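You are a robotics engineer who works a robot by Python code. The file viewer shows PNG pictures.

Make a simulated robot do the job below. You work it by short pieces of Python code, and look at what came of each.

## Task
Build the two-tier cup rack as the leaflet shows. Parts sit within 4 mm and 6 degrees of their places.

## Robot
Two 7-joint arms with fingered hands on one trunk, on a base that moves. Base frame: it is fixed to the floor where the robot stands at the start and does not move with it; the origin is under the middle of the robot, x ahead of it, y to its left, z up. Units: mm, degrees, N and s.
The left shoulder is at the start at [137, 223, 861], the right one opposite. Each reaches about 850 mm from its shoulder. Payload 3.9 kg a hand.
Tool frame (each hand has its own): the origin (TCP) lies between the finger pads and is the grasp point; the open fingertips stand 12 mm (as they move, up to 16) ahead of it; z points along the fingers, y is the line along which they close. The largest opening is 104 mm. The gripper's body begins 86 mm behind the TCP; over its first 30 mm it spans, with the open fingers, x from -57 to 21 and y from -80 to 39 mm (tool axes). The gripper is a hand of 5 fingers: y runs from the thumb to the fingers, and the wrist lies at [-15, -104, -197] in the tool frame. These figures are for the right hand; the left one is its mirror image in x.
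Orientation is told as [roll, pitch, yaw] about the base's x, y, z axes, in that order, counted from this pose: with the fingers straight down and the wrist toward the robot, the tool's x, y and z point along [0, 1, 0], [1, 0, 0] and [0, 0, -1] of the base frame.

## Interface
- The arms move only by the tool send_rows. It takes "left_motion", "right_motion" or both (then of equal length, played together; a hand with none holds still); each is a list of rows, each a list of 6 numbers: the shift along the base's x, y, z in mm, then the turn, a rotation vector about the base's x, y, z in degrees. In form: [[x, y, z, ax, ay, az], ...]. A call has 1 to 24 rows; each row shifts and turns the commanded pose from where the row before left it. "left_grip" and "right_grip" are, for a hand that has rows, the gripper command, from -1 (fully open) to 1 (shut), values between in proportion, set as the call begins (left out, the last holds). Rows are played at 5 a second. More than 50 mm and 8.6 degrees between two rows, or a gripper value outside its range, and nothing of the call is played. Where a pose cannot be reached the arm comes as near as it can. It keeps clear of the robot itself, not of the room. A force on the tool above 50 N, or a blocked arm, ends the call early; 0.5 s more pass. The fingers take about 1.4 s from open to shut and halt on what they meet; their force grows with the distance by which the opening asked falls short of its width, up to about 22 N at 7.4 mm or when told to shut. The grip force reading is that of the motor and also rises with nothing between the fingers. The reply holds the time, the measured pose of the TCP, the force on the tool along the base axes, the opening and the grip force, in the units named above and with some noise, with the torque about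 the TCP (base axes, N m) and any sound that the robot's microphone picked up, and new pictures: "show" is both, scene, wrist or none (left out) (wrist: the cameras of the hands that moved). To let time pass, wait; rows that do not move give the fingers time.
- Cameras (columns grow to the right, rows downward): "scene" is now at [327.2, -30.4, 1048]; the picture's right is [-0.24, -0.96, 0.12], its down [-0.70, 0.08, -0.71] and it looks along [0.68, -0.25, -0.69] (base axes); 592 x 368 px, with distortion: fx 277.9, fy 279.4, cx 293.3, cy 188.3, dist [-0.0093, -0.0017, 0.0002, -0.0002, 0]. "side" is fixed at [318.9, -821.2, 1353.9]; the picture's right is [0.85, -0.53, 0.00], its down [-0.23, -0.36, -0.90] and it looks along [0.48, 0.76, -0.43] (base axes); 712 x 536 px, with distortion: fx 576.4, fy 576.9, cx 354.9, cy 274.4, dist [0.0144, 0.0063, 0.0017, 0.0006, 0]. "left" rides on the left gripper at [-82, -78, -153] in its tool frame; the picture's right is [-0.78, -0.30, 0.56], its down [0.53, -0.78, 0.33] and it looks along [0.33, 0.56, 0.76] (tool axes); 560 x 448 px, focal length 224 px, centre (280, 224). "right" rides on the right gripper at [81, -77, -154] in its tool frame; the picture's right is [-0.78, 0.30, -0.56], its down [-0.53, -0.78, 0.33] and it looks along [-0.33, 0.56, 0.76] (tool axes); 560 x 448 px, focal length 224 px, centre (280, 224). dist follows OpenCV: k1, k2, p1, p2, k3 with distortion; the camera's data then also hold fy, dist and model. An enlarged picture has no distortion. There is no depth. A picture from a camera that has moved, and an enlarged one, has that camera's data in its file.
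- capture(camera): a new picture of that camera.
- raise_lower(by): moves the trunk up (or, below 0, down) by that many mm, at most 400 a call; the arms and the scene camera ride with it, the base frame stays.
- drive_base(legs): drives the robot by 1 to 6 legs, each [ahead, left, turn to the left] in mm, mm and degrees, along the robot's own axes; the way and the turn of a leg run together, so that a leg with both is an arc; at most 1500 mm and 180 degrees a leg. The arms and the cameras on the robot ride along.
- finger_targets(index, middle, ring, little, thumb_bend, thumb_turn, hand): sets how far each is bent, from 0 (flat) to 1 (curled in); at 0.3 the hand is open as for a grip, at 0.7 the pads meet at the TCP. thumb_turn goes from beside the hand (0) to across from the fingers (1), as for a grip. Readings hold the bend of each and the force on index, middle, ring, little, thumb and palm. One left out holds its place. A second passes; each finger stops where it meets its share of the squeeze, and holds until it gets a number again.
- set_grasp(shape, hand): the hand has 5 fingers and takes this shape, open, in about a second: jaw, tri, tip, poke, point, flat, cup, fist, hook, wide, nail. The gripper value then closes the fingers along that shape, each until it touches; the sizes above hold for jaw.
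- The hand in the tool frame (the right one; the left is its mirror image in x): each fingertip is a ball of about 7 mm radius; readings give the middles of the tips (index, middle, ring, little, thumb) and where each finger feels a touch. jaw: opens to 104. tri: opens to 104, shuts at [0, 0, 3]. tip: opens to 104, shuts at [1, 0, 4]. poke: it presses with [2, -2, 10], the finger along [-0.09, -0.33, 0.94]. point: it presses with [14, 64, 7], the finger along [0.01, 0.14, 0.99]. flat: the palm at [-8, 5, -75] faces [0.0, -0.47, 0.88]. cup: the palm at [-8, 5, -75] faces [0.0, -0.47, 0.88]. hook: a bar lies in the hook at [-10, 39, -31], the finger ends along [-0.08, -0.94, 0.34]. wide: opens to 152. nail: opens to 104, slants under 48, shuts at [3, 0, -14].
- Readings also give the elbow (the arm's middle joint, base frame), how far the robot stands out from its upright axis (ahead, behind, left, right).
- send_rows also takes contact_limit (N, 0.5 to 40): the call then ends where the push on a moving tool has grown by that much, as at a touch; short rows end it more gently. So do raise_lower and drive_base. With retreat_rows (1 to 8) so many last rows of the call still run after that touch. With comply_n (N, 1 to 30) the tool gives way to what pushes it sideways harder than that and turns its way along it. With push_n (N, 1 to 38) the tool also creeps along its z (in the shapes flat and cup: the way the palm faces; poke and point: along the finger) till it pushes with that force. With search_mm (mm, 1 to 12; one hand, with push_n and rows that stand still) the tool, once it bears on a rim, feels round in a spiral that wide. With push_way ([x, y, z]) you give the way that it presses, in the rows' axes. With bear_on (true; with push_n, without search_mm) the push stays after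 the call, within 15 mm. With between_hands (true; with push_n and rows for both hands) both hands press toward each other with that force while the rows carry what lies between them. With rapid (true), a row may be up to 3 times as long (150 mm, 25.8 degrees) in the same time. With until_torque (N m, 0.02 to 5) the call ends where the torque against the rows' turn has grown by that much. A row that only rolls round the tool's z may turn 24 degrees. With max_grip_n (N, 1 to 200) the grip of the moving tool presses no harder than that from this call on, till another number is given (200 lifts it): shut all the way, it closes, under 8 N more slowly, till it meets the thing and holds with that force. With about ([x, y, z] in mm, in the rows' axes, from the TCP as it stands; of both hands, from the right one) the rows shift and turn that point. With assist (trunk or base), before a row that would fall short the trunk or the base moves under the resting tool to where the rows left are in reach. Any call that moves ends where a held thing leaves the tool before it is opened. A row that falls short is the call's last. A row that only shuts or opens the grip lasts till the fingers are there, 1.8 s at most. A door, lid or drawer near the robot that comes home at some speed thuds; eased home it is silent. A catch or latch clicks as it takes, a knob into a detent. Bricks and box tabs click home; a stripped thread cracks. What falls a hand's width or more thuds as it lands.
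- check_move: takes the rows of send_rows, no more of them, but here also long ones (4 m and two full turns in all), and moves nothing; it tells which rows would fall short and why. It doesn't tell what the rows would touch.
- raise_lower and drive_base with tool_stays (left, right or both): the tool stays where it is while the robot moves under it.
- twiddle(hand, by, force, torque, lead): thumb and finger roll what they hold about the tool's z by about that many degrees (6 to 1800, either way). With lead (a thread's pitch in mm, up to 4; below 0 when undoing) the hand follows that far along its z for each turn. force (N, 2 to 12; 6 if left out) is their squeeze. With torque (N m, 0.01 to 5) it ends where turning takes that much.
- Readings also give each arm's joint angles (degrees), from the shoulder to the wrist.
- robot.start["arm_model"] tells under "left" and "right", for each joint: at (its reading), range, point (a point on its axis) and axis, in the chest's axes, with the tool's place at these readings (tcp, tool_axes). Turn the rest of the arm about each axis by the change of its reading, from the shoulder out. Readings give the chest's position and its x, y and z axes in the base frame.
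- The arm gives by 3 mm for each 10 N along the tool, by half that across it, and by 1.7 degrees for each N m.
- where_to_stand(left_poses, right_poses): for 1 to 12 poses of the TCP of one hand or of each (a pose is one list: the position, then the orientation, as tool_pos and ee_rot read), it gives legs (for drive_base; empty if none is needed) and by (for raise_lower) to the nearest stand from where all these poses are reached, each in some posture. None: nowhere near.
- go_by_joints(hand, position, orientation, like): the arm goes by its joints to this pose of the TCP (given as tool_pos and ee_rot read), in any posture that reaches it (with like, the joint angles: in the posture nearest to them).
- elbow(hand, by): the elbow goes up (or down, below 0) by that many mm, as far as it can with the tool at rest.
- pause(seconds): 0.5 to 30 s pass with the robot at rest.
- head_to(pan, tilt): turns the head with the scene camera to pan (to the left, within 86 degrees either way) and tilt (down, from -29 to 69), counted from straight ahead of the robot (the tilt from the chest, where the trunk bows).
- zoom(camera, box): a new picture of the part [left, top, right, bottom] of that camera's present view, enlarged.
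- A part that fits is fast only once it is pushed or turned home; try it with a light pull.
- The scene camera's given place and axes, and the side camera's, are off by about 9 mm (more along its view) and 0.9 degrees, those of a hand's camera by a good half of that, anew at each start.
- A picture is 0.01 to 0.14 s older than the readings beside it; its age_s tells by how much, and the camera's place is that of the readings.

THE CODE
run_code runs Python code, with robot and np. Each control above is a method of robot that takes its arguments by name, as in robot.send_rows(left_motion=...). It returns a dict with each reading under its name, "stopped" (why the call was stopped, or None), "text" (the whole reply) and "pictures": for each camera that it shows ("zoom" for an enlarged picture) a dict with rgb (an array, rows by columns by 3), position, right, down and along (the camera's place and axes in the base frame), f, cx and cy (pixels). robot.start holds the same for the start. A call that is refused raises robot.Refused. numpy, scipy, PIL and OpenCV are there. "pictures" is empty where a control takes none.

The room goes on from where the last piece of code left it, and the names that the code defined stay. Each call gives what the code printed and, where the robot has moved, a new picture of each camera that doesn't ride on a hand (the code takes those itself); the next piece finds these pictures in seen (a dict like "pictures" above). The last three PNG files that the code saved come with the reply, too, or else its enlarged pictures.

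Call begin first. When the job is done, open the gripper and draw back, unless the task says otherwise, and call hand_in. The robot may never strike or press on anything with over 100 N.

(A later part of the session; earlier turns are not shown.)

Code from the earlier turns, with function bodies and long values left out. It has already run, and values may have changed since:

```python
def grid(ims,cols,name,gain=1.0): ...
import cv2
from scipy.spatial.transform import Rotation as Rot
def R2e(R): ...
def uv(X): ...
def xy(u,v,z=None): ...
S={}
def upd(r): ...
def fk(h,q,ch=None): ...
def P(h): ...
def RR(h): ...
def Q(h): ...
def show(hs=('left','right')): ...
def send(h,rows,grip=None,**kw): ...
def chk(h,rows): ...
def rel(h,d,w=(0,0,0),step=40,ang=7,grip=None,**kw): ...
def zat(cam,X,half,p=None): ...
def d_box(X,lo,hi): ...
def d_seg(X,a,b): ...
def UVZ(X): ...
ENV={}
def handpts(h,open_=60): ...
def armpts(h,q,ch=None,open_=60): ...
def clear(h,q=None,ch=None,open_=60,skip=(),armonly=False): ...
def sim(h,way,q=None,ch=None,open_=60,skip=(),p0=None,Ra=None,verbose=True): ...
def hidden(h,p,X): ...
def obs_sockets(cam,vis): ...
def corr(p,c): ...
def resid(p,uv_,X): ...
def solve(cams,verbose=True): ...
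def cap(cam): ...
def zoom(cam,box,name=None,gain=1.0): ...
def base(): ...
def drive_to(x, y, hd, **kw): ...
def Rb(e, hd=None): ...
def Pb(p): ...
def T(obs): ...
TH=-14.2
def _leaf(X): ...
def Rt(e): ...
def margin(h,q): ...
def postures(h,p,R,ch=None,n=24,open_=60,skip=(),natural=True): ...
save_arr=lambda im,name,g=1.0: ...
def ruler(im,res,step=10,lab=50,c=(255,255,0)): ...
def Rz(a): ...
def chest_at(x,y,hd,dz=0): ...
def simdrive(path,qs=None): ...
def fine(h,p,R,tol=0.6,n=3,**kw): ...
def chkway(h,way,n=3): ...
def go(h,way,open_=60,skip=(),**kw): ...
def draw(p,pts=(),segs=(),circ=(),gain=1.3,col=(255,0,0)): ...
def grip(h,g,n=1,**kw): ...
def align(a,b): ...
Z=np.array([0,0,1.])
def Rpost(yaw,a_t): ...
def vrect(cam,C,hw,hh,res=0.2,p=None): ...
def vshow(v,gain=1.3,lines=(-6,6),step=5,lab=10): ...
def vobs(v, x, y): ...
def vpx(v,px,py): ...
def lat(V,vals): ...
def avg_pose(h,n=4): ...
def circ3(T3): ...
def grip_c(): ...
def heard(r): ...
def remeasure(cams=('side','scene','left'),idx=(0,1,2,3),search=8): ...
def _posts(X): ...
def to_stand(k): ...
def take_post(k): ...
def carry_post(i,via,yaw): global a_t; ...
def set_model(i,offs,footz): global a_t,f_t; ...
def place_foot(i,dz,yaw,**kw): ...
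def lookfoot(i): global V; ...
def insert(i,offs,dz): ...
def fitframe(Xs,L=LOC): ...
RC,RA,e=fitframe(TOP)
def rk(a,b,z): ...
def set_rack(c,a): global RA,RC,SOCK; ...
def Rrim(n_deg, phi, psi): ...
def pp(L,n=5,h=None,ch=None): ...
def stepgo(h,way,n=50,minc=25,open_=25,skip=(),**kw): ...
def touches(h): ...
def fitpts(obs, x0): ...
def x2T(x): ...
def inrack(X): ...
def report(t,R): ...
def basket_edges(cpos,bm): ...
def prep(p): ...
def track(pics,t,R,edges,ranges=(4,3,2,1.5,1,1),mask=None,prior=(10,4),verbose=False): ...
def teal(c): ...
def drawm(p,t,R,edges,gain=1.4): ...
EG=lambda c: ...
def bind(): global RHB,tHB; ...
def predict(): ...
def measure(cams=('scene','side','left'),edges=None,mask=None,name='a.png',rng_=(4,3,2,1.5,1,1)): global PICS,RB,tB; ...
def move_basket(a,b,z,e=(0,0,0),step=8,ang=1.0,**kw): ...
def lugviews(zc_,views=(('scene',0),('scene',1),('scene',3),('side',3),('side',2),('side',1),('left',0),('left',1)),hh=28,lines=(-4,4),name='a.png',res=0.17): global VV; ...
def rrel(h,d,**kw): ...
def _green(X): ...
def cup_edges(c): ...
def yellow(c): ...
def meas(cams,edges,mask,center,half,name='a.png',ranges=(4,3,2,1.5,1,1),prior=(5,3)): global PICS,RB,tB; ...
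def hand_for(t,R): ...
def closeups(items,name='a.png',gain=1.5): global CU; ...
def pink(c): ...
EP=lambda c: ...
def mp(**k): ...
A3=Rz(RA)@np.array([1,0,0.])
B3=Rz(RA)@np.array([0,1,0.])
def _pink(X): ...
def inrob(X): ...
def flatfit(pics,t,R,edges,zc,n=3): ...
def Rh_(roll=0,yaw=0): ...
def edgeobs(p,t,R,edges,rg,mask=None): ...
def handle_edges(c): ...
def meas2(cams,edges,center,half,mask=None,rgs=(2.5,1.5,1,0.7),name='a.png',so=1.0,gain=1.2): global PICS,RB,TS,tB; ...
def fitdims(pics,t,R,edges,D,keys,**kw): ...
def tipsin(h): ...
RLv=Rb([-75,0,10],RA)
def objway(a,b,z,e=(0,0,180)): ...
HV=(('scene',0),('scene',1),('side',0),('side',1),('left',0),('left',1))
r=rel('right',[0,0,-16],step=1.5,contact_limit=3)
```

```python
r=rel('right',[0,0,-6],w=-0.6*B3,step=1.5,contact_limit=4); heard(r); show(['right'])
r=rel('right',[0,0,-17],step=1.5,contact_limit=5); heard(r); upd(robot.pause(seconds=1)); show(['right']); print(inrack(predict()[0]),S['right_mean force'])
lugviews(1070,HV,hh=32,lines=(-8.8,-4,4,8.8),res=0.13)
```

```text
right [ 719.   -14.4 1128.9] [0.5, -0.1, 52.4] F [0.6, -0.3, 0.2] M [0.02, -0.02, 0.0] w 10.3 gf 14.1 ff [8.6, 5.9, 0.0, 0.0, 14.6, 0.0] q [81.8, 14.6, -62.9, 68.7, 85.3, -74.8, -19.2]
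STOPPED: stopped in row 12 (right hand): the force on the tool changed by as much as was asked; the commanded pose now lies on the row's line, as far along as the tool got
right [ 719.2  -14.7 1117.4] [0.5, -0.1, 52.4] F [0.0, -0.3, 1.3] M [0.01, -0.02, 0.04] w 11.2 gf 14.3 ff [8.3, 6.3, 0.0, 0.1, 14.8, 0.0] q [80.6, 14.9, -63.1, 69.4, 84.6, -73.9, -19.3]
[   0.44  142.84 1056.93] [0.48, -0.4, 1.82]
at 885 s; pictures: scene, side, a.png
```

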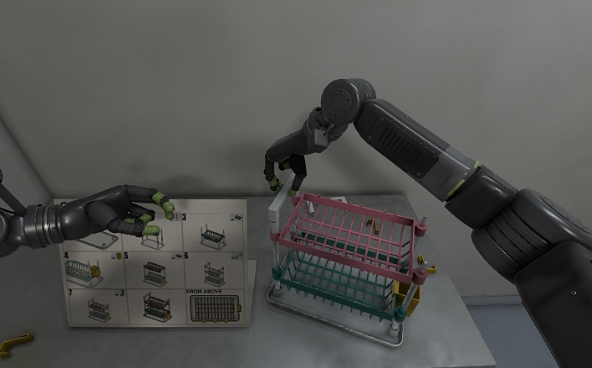

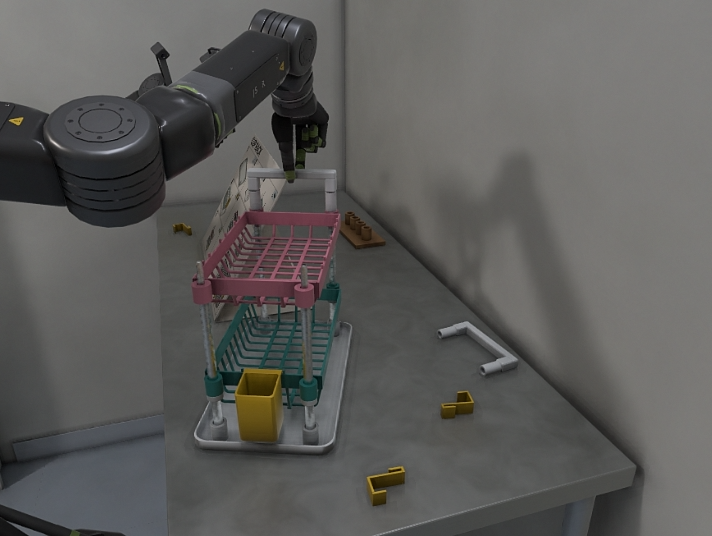

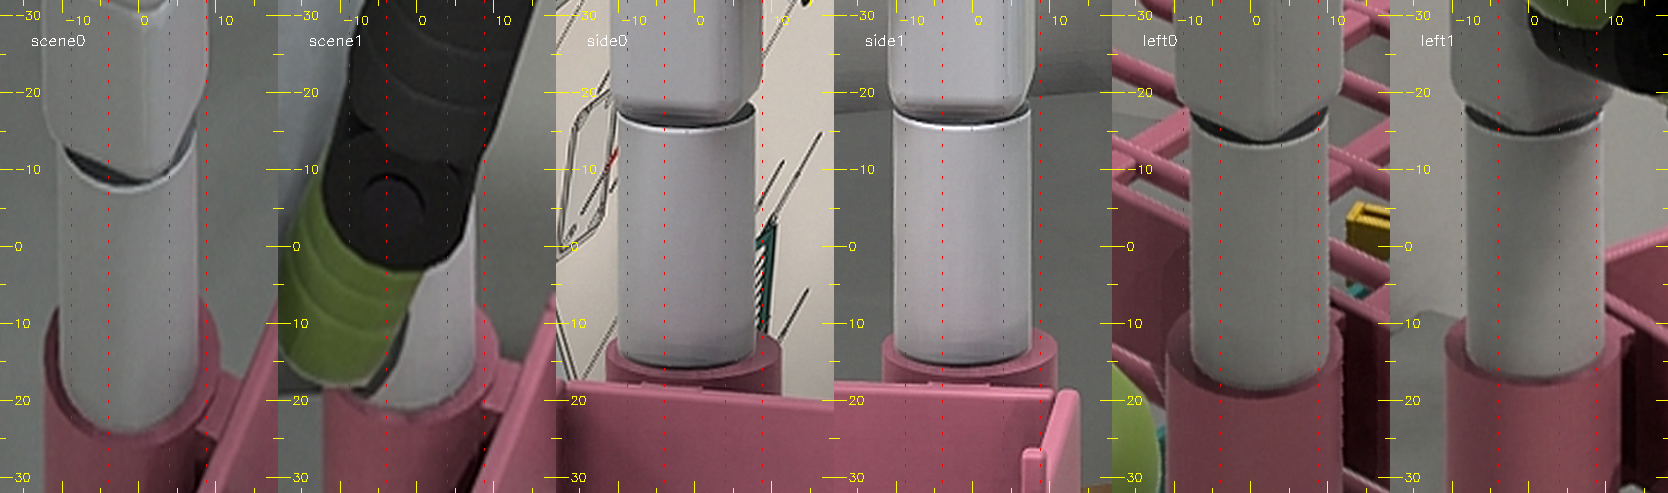

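```python
print(r['text'][:600])
p0=P('right').copy()
r=send('right',[[0]*6]*8,push_n=10); heard(r); show(['right']); print(P('right')-p0); print(r['text'][:400])
lugviews(1070,HV,hh=32,lines=(-8.8,-4,4,8.8),res=0.13)
```

```text
time_s: 883.9
left_tool_pos: [654.2, 216.7, 1150.4]
left_ee_rot: [-75.0, 0.0, -26.6]
left_force: [0.2, -0.6, -0.5]
left_moment: [0.03, 0.01, -0.03]
left_grip_width: 30.3
left_finger_force: 0.1
left_shape: tri
left_bend: [0.59, 0.6, 0.95, 0.96, 0.59, 1.0]
left_finger forces: [0.0, 0.0, 0.1, 0.0, 0.1, 0.1]
left_fingertips: [[-8.8, 22.8, 3.6], [8.5, 21.4, 3.5], [25.6, -7.2, -54.9], [35.8, -9.2, -61.2], [0.6, -21.5, 3.4]]
left_joint angles: [14.7, 44.8, 6.1, 106.2, 107.9, -66.8, 31.4]
left_elbow: [396.1, 536.8, 1048.4]
right_tool_pos: [719.4, -14.6, 1117.5]
right_ee_rot: [0.5, -0.1, 52.4]
right_fo
right [ 719.2  -13.7 1116.6] [0.1, -0.1, 52.3] F [-0.2, -1.2, 10.1] M [-0.03, -0.01, 0.03] w 10.2 gf 14.2 ff [8.6, 6.2, 0.0, 0.0, 15.9, 0.1] q [80.4, 14.8, -63.2, 69.3, 84.3, -73.7, -19.4]
[ 0.   1.  -0.8]
time_s: 886.7
left_tool_pos: [653.7, 217.2, 1150.5]
left_ee_rot: [-75.0, 0.0, -26.6]
left_force: [1.2, -0.5, -0.1]
left_mean force: [-0.1, 0.08, -0.03]
left_moment: [-0.02, 0.03, 0.01]
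left_grip_width: 30.3
left_finger_force: 0.0
left_shape: tri
left_bend: [0.59, 0.6, 0.95, 0.96, 0.59, 1.0]
left_finger forces: [0.1, 0.0, 0.1, 0.1, 0.1, 0.0]
left_fingertips: [[-8.8, 22.8, 3.6], [8.5, 21.4, 3.5], [2
at 887 s; pictures: scene, side, a.png
```

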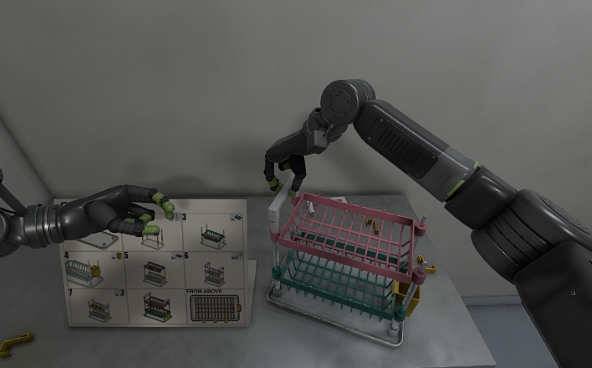

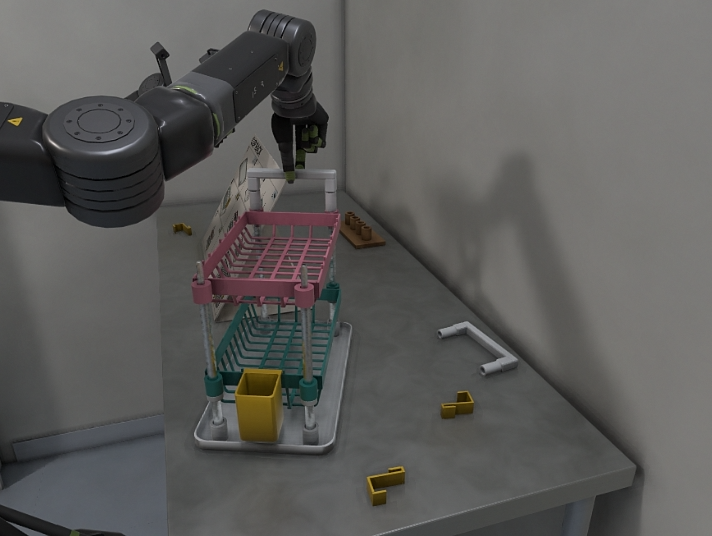

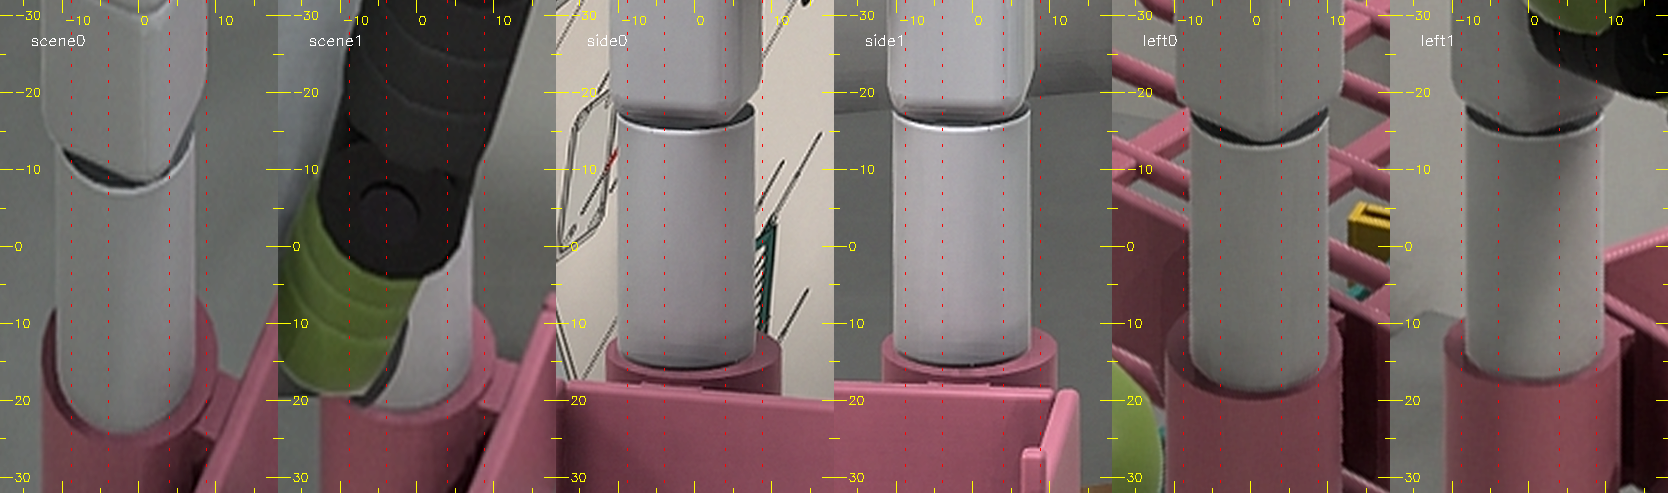

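```python
print([k for k in r.keys() if k not in S or k in('sound','heard')], r['text'][-500:])
upd(robot.pause(seconds=1)); print(S['right_mean force'],P('right'))
for k in range(5):
    rel('right',[0,0,1.0]); upd(robot.pause(seconds=1)); print(P('right'),S['right_mean force'])
    if S['right_mean force'][2]<-1.5: break
lugviews(1070,HV,hh=32,lines=(-8.8,-4,4,8.8),res=0.13)
```

```text
['pictures'] .6], [-7.8, 8.1, 2.7], -, -, [0.9, -9.9, 2.8]]
right_joint angles: [80.4, 14.8, -63.2, 69.3, 84.3, -73.7, -19.4]
right_elbow: [412.7, -248.0, 1222.9]
right joints allow a turn about the tool's z of: [150.0, -50.0]
trunk travel left (down, up): [-381.0, 10.0]
robot x, y, heading: [180.5, 125.2, -16.5]
stands out: [621.0, 309.0, 527.0, 368.0]
chest position: [153.9, 134.0, 1266.9]
chest axes: [[0.9584, -0.2855, -0.0014], [0.2855, 0.9584, -0.0012], [0.0017, 0.0008, 1.0]]
head pan, tilt: [0.0, 38.1]
[0.18, -0.82, 9.24] [ 719.1  -13.8 1116.6]
[ 719.3  -13.6 1116.7] [-0.32, -0.92, 7.82]
[ 719.3  -13.6 1116.7] [-0.22, -1.09, 7.91]
[ 719.3  -13.4 1116.9] [-0.24, -0.89, 5.96]
[ 719.1  -13.9 1117. ] [-0.62, -0.63, 4.4]
[ 719.   -13.8 1116.9] [-0.26, -0.37, 4.39]
at 895 s; pictures: scene, side, a.png
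```

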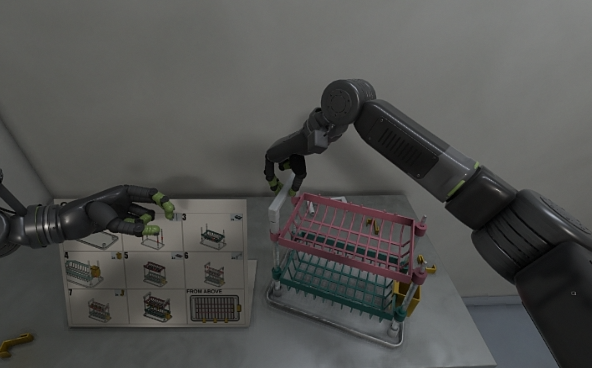

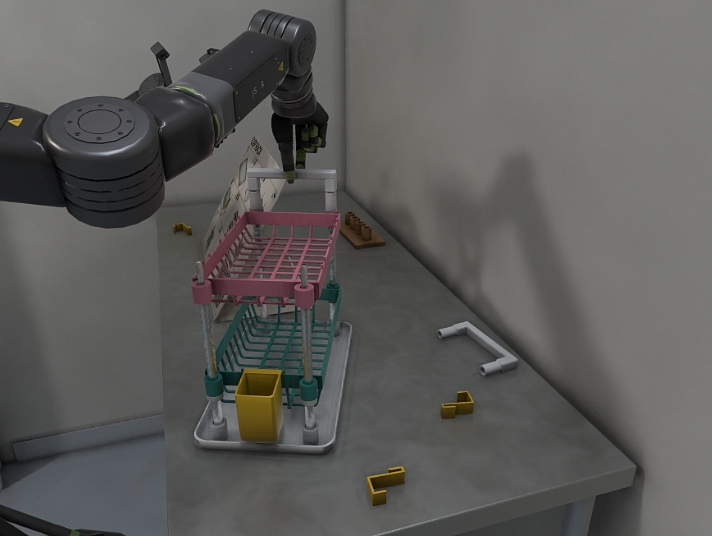

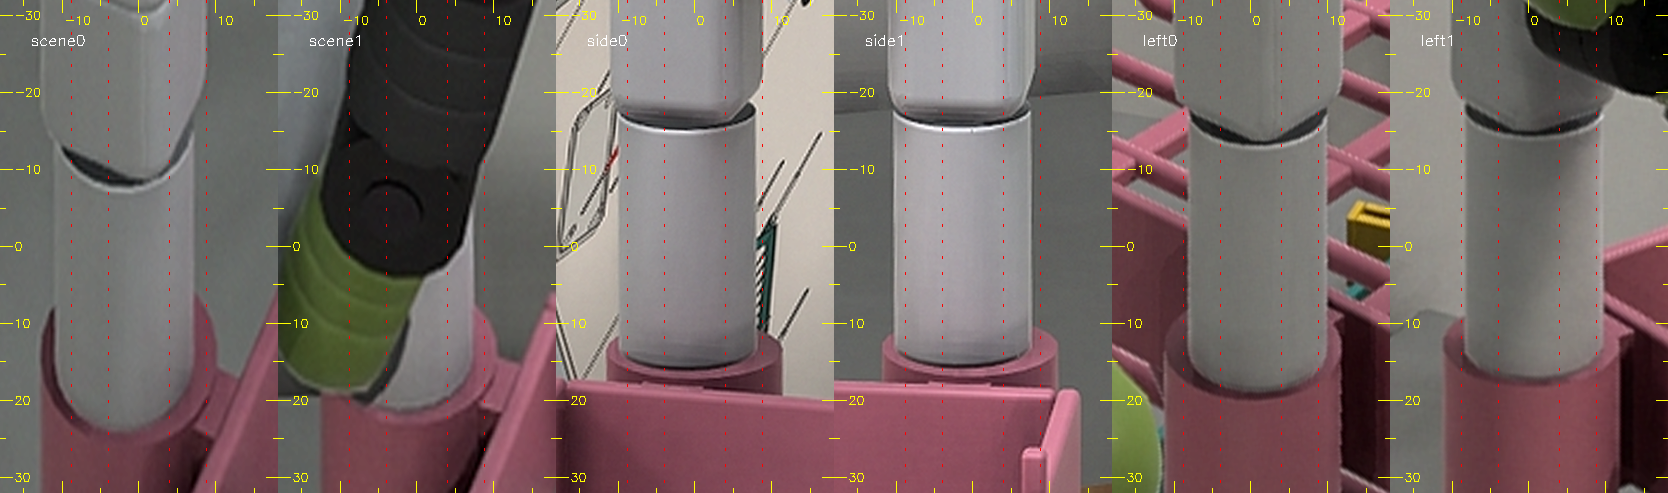

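```python
print(heard(r),[ (k,S[k]) for k in S if 'hear' in k or 'sound' in k])
_upd=upd
def upd(r):
    for l in r['text'].splitlines():
        if l.startswith('heard'): print('  HEARD:',l)
    return _upd(r)
for k in range(6):
    rel('right',[0,0,1.2]); upd(robot.pause(seconds=1)); print(P('right'),S['right_mean force'])
    if S['right_mean force'][2]<-1.6 or P('right')[2]>1119.5: break
lugviews(1070,HV,hh=32,lines=(-8.8,-4,4,8.8),res=0.13)
```

```text
[] []
[ 719.6  -13.8 1118.1] [-0.22, -0.14, 1.46]
[ 719.3  -13.5 1118.4] [-0.02, -0.2, -0.19]
[ 719.   -13.4 1118.4] [0.02, -0.04, -0.31]
[ 719.2  -14.6 1121.1] [0.14, 0.03, -0.24]
at 901 s; pictures: scene, side, a.png
```

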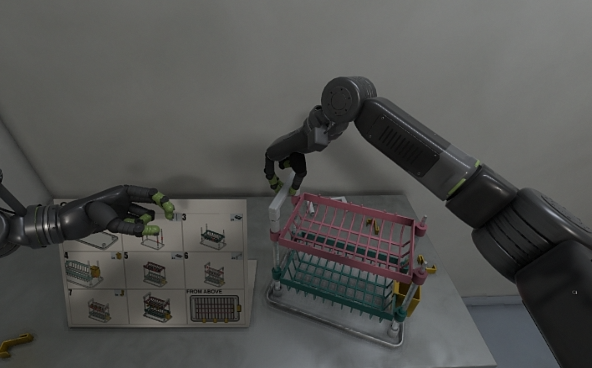

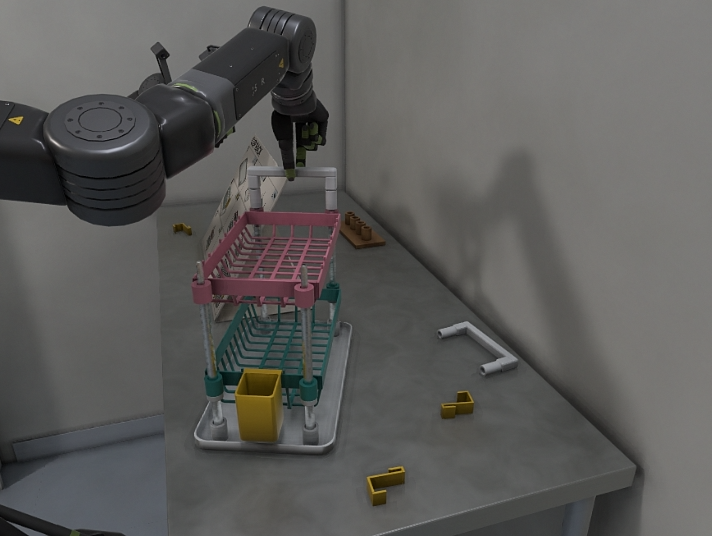

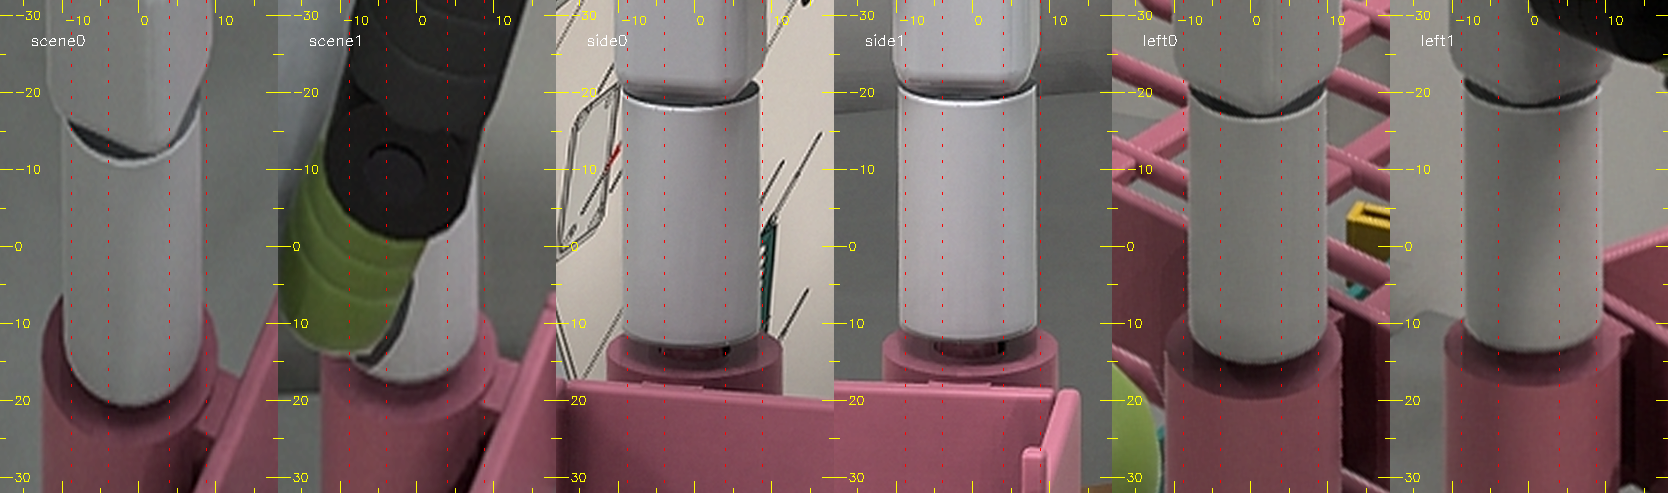

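```python
r=rel('right',[0,0,-6],step=1.0,contact_limit=4); show(['right'])
upd(robot.pause(seconds=0.6))
if S['right_mean force'][2]>2.5: rel('right',[0,0,0.8])
grip('right',0.45,n=5); show(['right'])
rel('right',[0,0,24],step=6)
grip('right',1,n=6,max_grip_n=8); print(S['right_fingertips'])
Rp=RR('right'); fine('right',rk(0,143,1140),Rp)
r=rel('right',[0,0,-12],step=1.5,contact_limit=3); show(['right']); touches('right')
closeups([(c,rk(0,142,1115),70) for c in ('scene','side','left','right')],gain=1.2)
```

```text
STOPPED: stopped in row 6 (right hand): the force on the tool changed by as much as was asked; the commanded pose now lies on the row's line, as far along as the tool got
right [ 718.6  -12.3 1117.3] [0.3, 0.0, 52.4] F [-0.1, 0.0, 1.2] M [0.0, 0.0, 0.0] w 10.6 gf 14.0 ff [9.4, 5.6, 0.0, 0.0, 15.3, 0.0] q [80.4, 14.7, -62.9, 69.5, 84.1, -74.0, -19.2]
right [ 718.8  -12.3 1116.9] [0.3, 0.0, 52.4] F [-0.1, -0.3, 0.2] M [0.0, 0.03, 0.0] w 26.4 gf 0.0 ff [0.1, 0.0, 0.0, 0.0, 0.1, 0.0] q [80.4, 14.8, -62.9, 69.6, 84.0, -74.0, -19.2]
[[9.2, 2.6, 3.9], [-8.9, 2.2, 3.7], [-24.3, -6.6, -63.9], [-35.0, -6.7, -68.3], [0.6, -3.8, 3.7]]
STOPPED: stopped in row 7 (right hand): the force on the tool changed by as much as was asked; the commanded pose now lies on the row's line, as far along as the tool got
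right [ 716.6  -13.6 1134.9] [0.2, -0.1, 52.4] F [-0.1, -0.4, 1.4] M [0.0, -0.04, 0.01] w 0.0 gf 8.1 ff [0.0, 0.0, 0.1, 0.1, 0.1, 0.0] q [81.8, 14.7, -61.8, 69.5, 84.5, -75.8, -18.7]
at 914 s; pictures: scene, side, a.png
```

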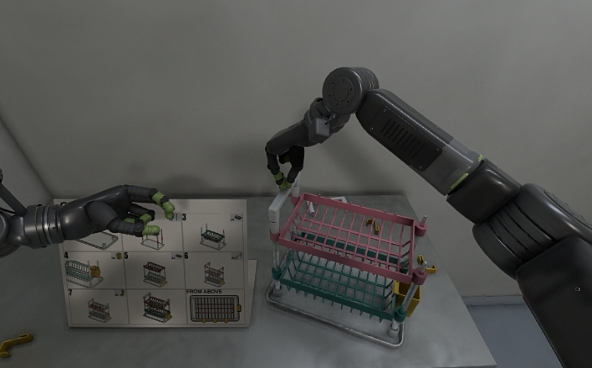

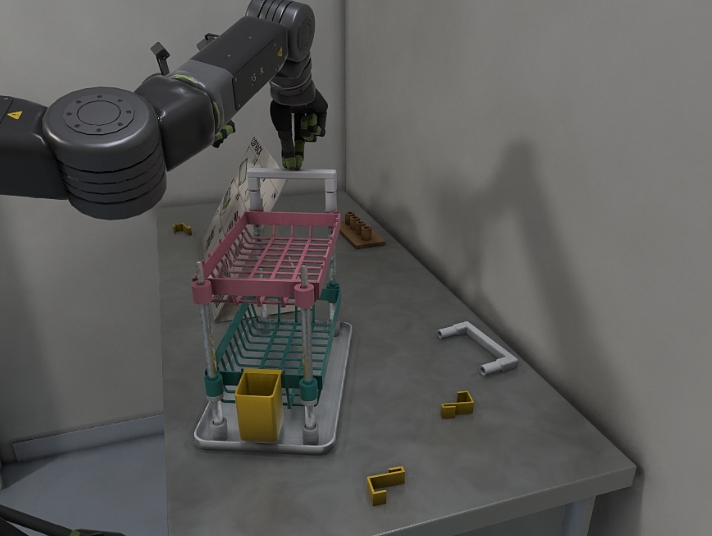

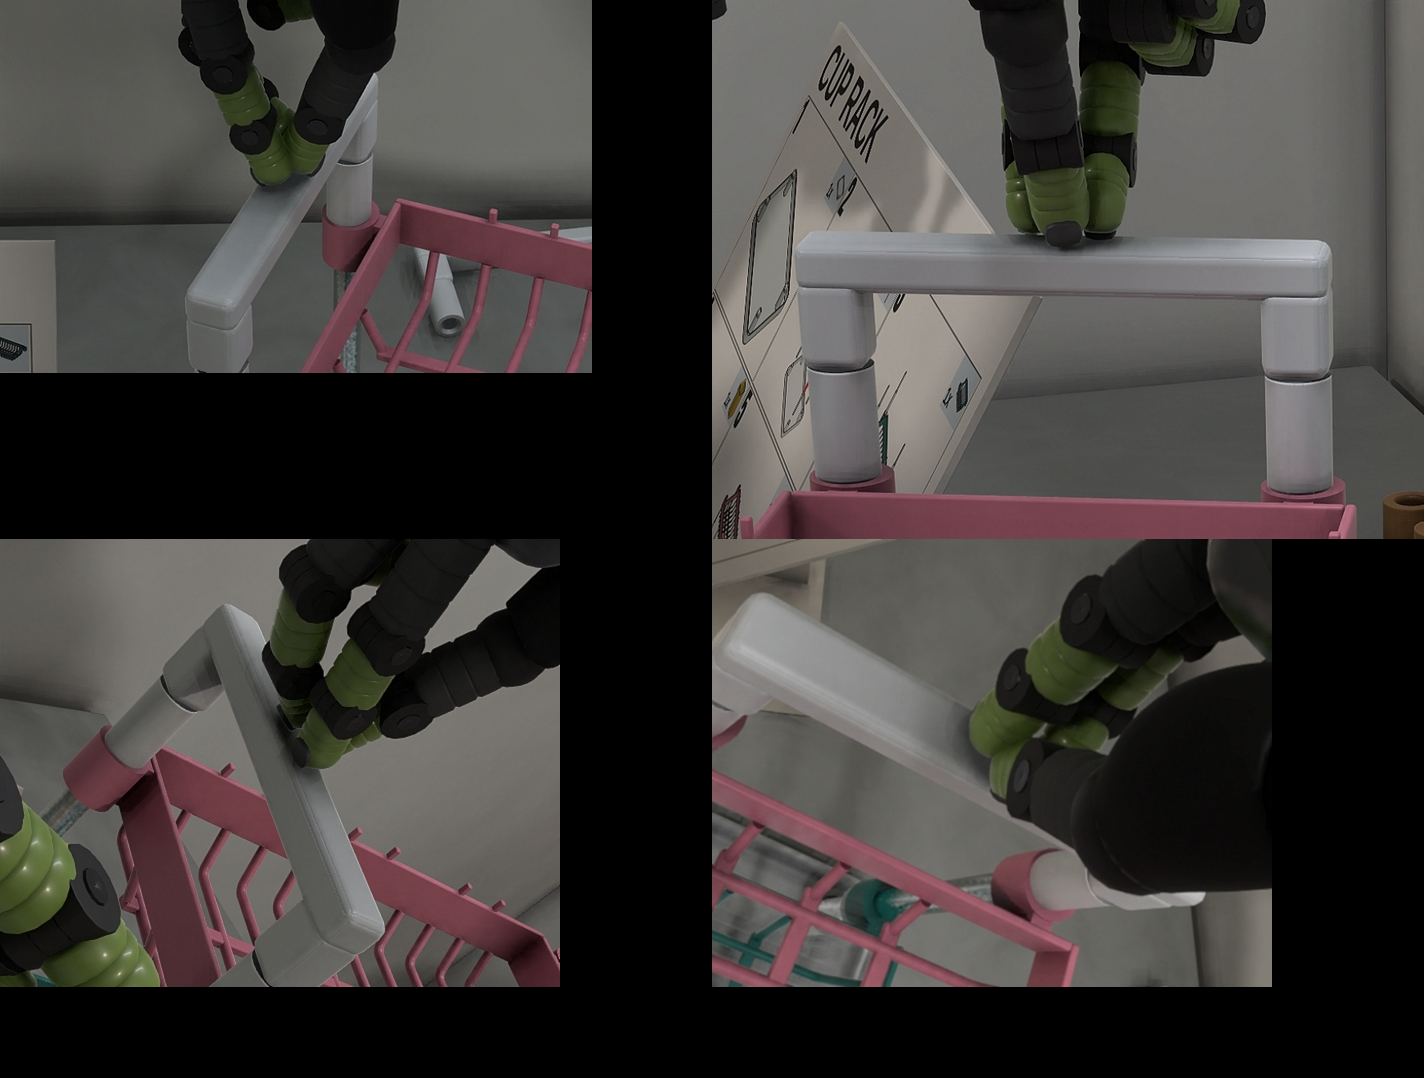

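```python
p0=P('right').copy()
r=send('right',[[0]*6]*8,push_n=20); show(['right']); print(P('right')-p0)
lugviews(1070,HV,hh=32,lines=(-8.8,-4,4,8.8),res=0.13)
rel('right',[0,0,15],step=3); rel('right',[0,0,40],step=15); show(['right'])
```

```text
right [ 716.1  -13.1 1134.5] [0.0, -0.5, 52.4] F [0.4, -2.5, 21.1] M [-0.01, 0.09, -0.02] w 0.0 gf 7.6 ff [11.3, 0.1, 0.1, 0.0, 19.7, 0.0] q [81.5, 14.6, -61.7, 69.4, 84.3, -75.4, -18.9]
[-0.5  0.5 -0.4]
right [ 718.9  -14.5 1176.9] [0.2, 0.2, 52.4] F [-0.3, 0.4, 0.2] M [-0.01, -0.01, -0.01] w 0.0 gf 7.8 ff [0.0, 0.0, 0.0, 0.0, 0.0, 0.1] q [85.9, 13.0, -59.8, 66.5, 85.8, -79.9, -18.5]
at 918 s; pictures: scene, side, a.png
```

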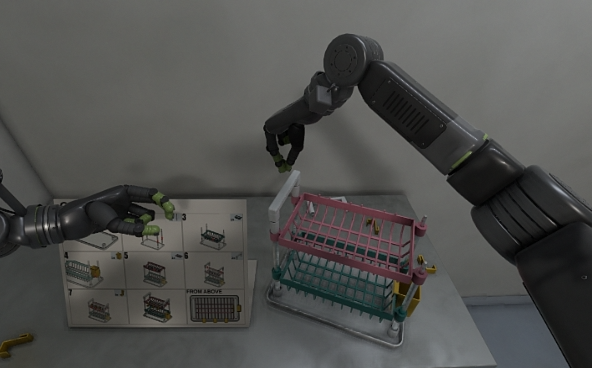

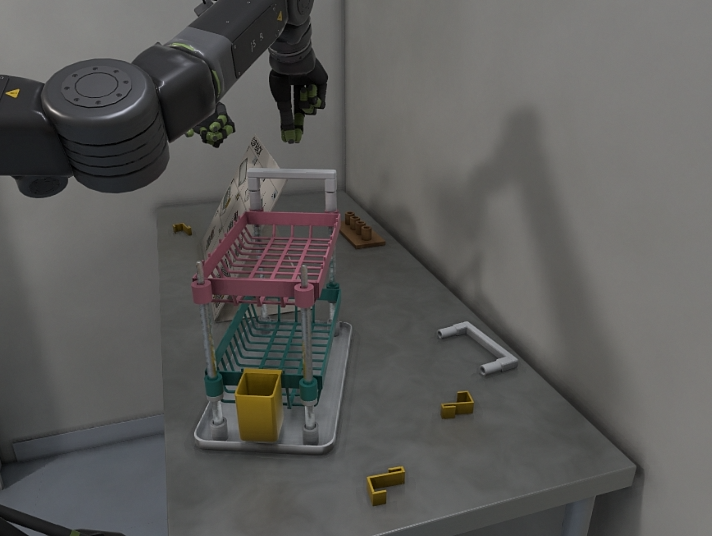

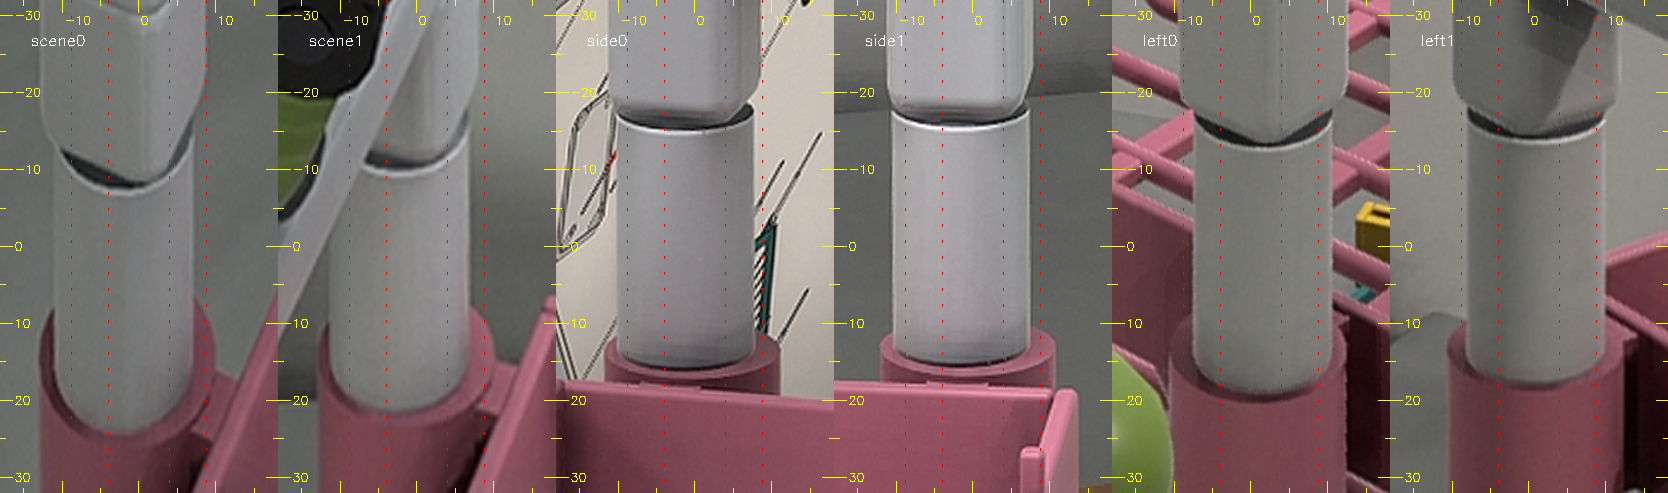

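```python
def _hand(X):
    L=(np.atleast_2d(X)-np.r_[RC,0])@Rz(RA); return np.min([d_box(L,np.array([-71,b-9,1056]),np.array([71,b+9,1123])) for b in HB],axis=0)
HB=[143]; ENV['handles']=_hand
c=xy(505,303,830); 
def flat(u,v,deg,zc=830):  # handle lying flat; deg = table heading of the direction mouths->bar
    zH=Rz(TH+deg)@np.array([1,0,0.]); xH=np.cross(Z,zH); return xy(u,v,zc),np.c_[xH,np.cross(zH,xH),zH]
t,R=flat(476,297,7.5)
pics=[zat('side',c,90),zat('right',c,100),zat('scene',c,100)]
t1,R1=track(pics[:1],t,R,handle_edges,ranges=(6,4,3,2,1.5,1),prior=(6,1.0),verbose=True); print(uv(t1),Rot.from_matrix(R1@R.T).as_rotvec(degrees=True))
grid([drawm(p,t1,R1,handle_edges,1.2) for p in pics],2,'a.png')
```

```text
edge fit: n 151 median 0.14
[478.57 297.22 829.03] [-0.09 -0.29 -0.03]
at 921 s; pictures: a.png
```

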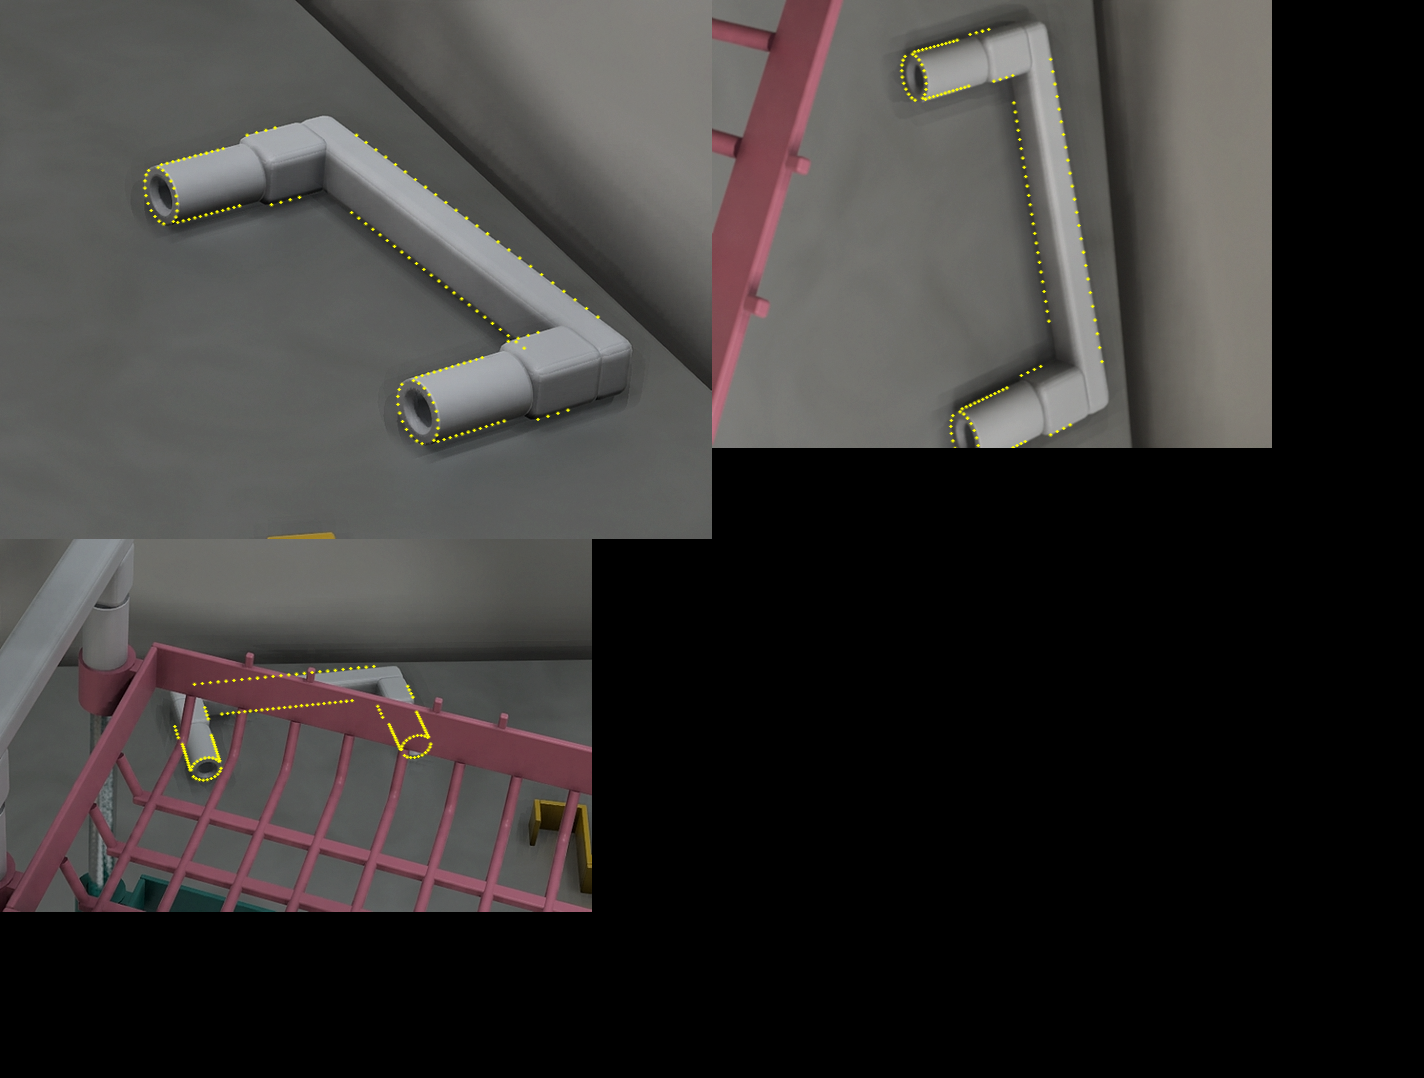

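```python
tH1,RH1=t1.copy(),R1.copy()
stepgo('right',[(rk(-80,60,1230),Rb([0,-10,75],RA)),(Pb([380,-170,1230]),Rb([0,-15,55]))],n=100,open_=10)
stepgo('left',[(Pb([380,170,1220]),Rb([0,-15,-55]))],n=100,open_=30)
r=upd(robot.head_to(pan=-55,tilt=45)); pfl=cap('scene')
grid([cv2.resize(pfl['rgb'],None,fx=2,fy=2,interpolation=cv2.INTER_CUBIC)],1,'a.png',1.4)
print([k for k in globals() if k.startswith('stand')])
```

```text
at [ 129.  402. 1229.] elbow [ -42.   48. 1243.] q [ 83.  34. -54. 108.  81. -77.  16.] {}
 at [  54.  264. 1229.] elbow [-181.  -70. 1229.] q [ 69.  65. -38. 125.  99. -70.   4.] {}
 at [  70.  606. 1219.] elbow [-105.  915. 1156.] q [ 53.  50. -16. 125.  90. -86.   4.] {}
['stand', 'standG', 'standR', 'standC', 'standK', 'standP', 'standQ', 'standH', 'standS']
at 937 s; pictures: scene, side, a.png
```

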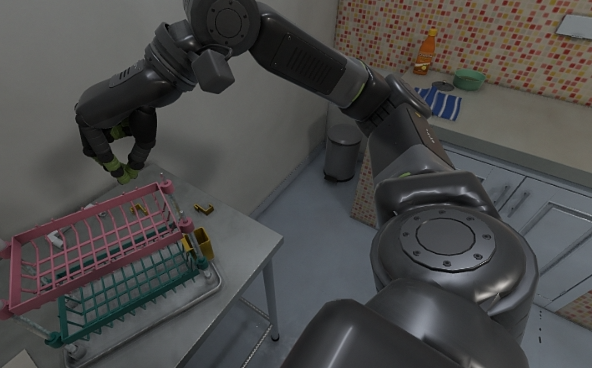

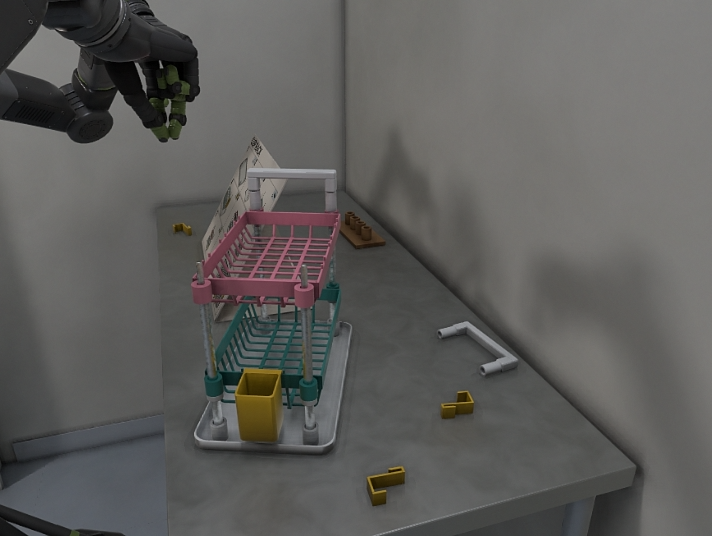

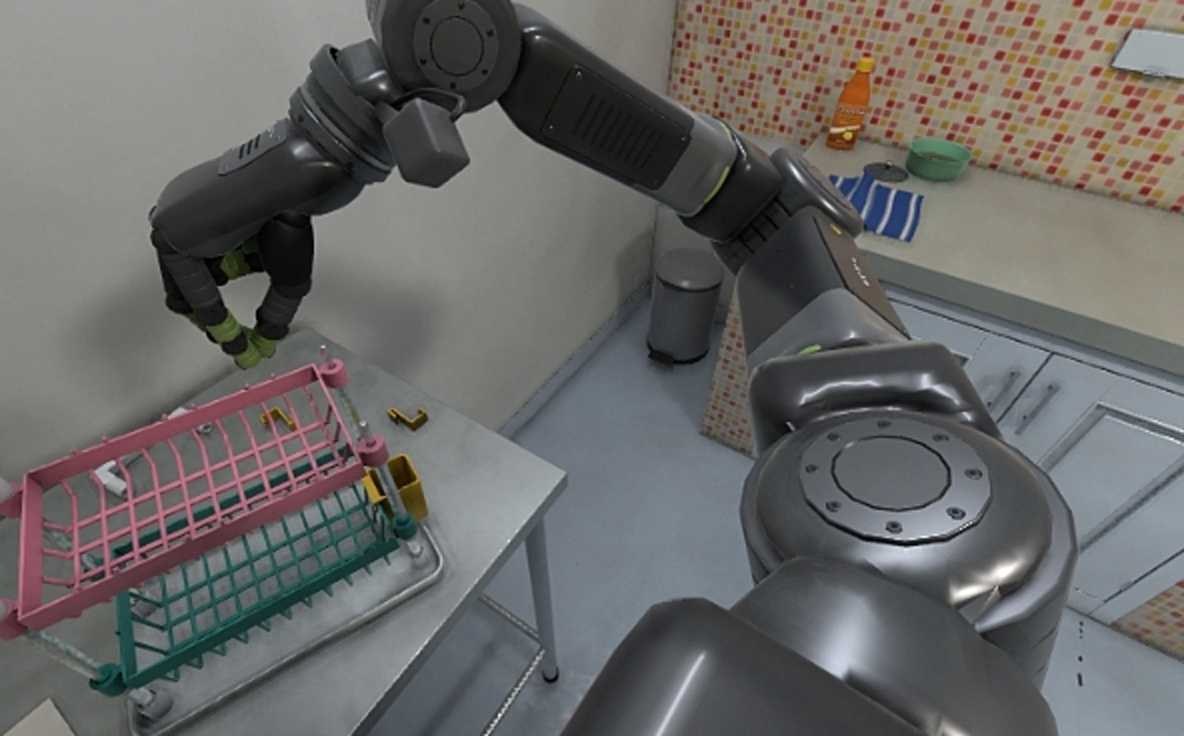

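```python
def Bgrasp(t,R,lean,zH=24,dz=3.3):
    y=R[:,0]; z=-R[:,1]*np.cos(np.radians(lean))+R[:,2]*np.sin(np.radians(lean)); Rg=np.c_[np.cross(y,z),y,z]
    return t+R@[-62.1,0,zH]-dz*z,Rg
pg,Rg=Bgrasp(tH1,RH1,12)
print(uv(pg),R2e(Rz(-TH)@Rg))
for (u,v,hd,dz) in [(-77,-312,67.5,-100),(-20,-320,67.5,-100),(20,-320,67.5,-100),(0,-320,80,-100),(40,-320,60,-100)]:
    g=(*xy(u,v,0)[:2],TH+hd); ch=chest_at(*g,dz); print(u,v,hd)
    q,e,w=sim('right',[(xy(400,100,1050),Rg),(pg+[0,0,100],Rg),(pg,Rg)],ch=ch,open_=35,skip=('table',)); print('  elbow',uv(fk('right',q,ch)[2][3]).round(0))
```

```text
[509.75 238.68 832.44] [-12.3    0.06  97.47]
-77 -312 67.5
sim right err 0.133 q [ 76.  13. -78.   3. 104. -43. -57.] {'wall': (20, 26), 'pink': (117, 10)}
  elbow [ 305. -120. 1092.]
-20 -320 67.5
sim right err 0.0 q [ 71.  16. -57.  21.  69. -45. -37.] {'wall': (-13, 4)}
  elbow [ 376. -142. 1076.]
20 -320 67.5
sim right err 0.0 q [ 68.  20. -62.  39.  62. -47. -20.] {'wall': (-52, 4)}
  elbow [ 434. -163. 1060.]
0 -320 80
sim right err 0.0 q [ 59.  43. -57.  58.  60. -49. -11.] {'wall': (-36, 4), 'posts': (103, 24), 'pink': (113, 23)}
  elbow [ 469. -169. 1051.]
40 -320 60
sim right err 0.001 q [ 73.   3. -62.  19.  66. -44. -31.] {'wall': (-63, 4)}
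  elbow [ 397. -150. 1080.]
at 937 s; pictures: none, as the robot has not moved
```

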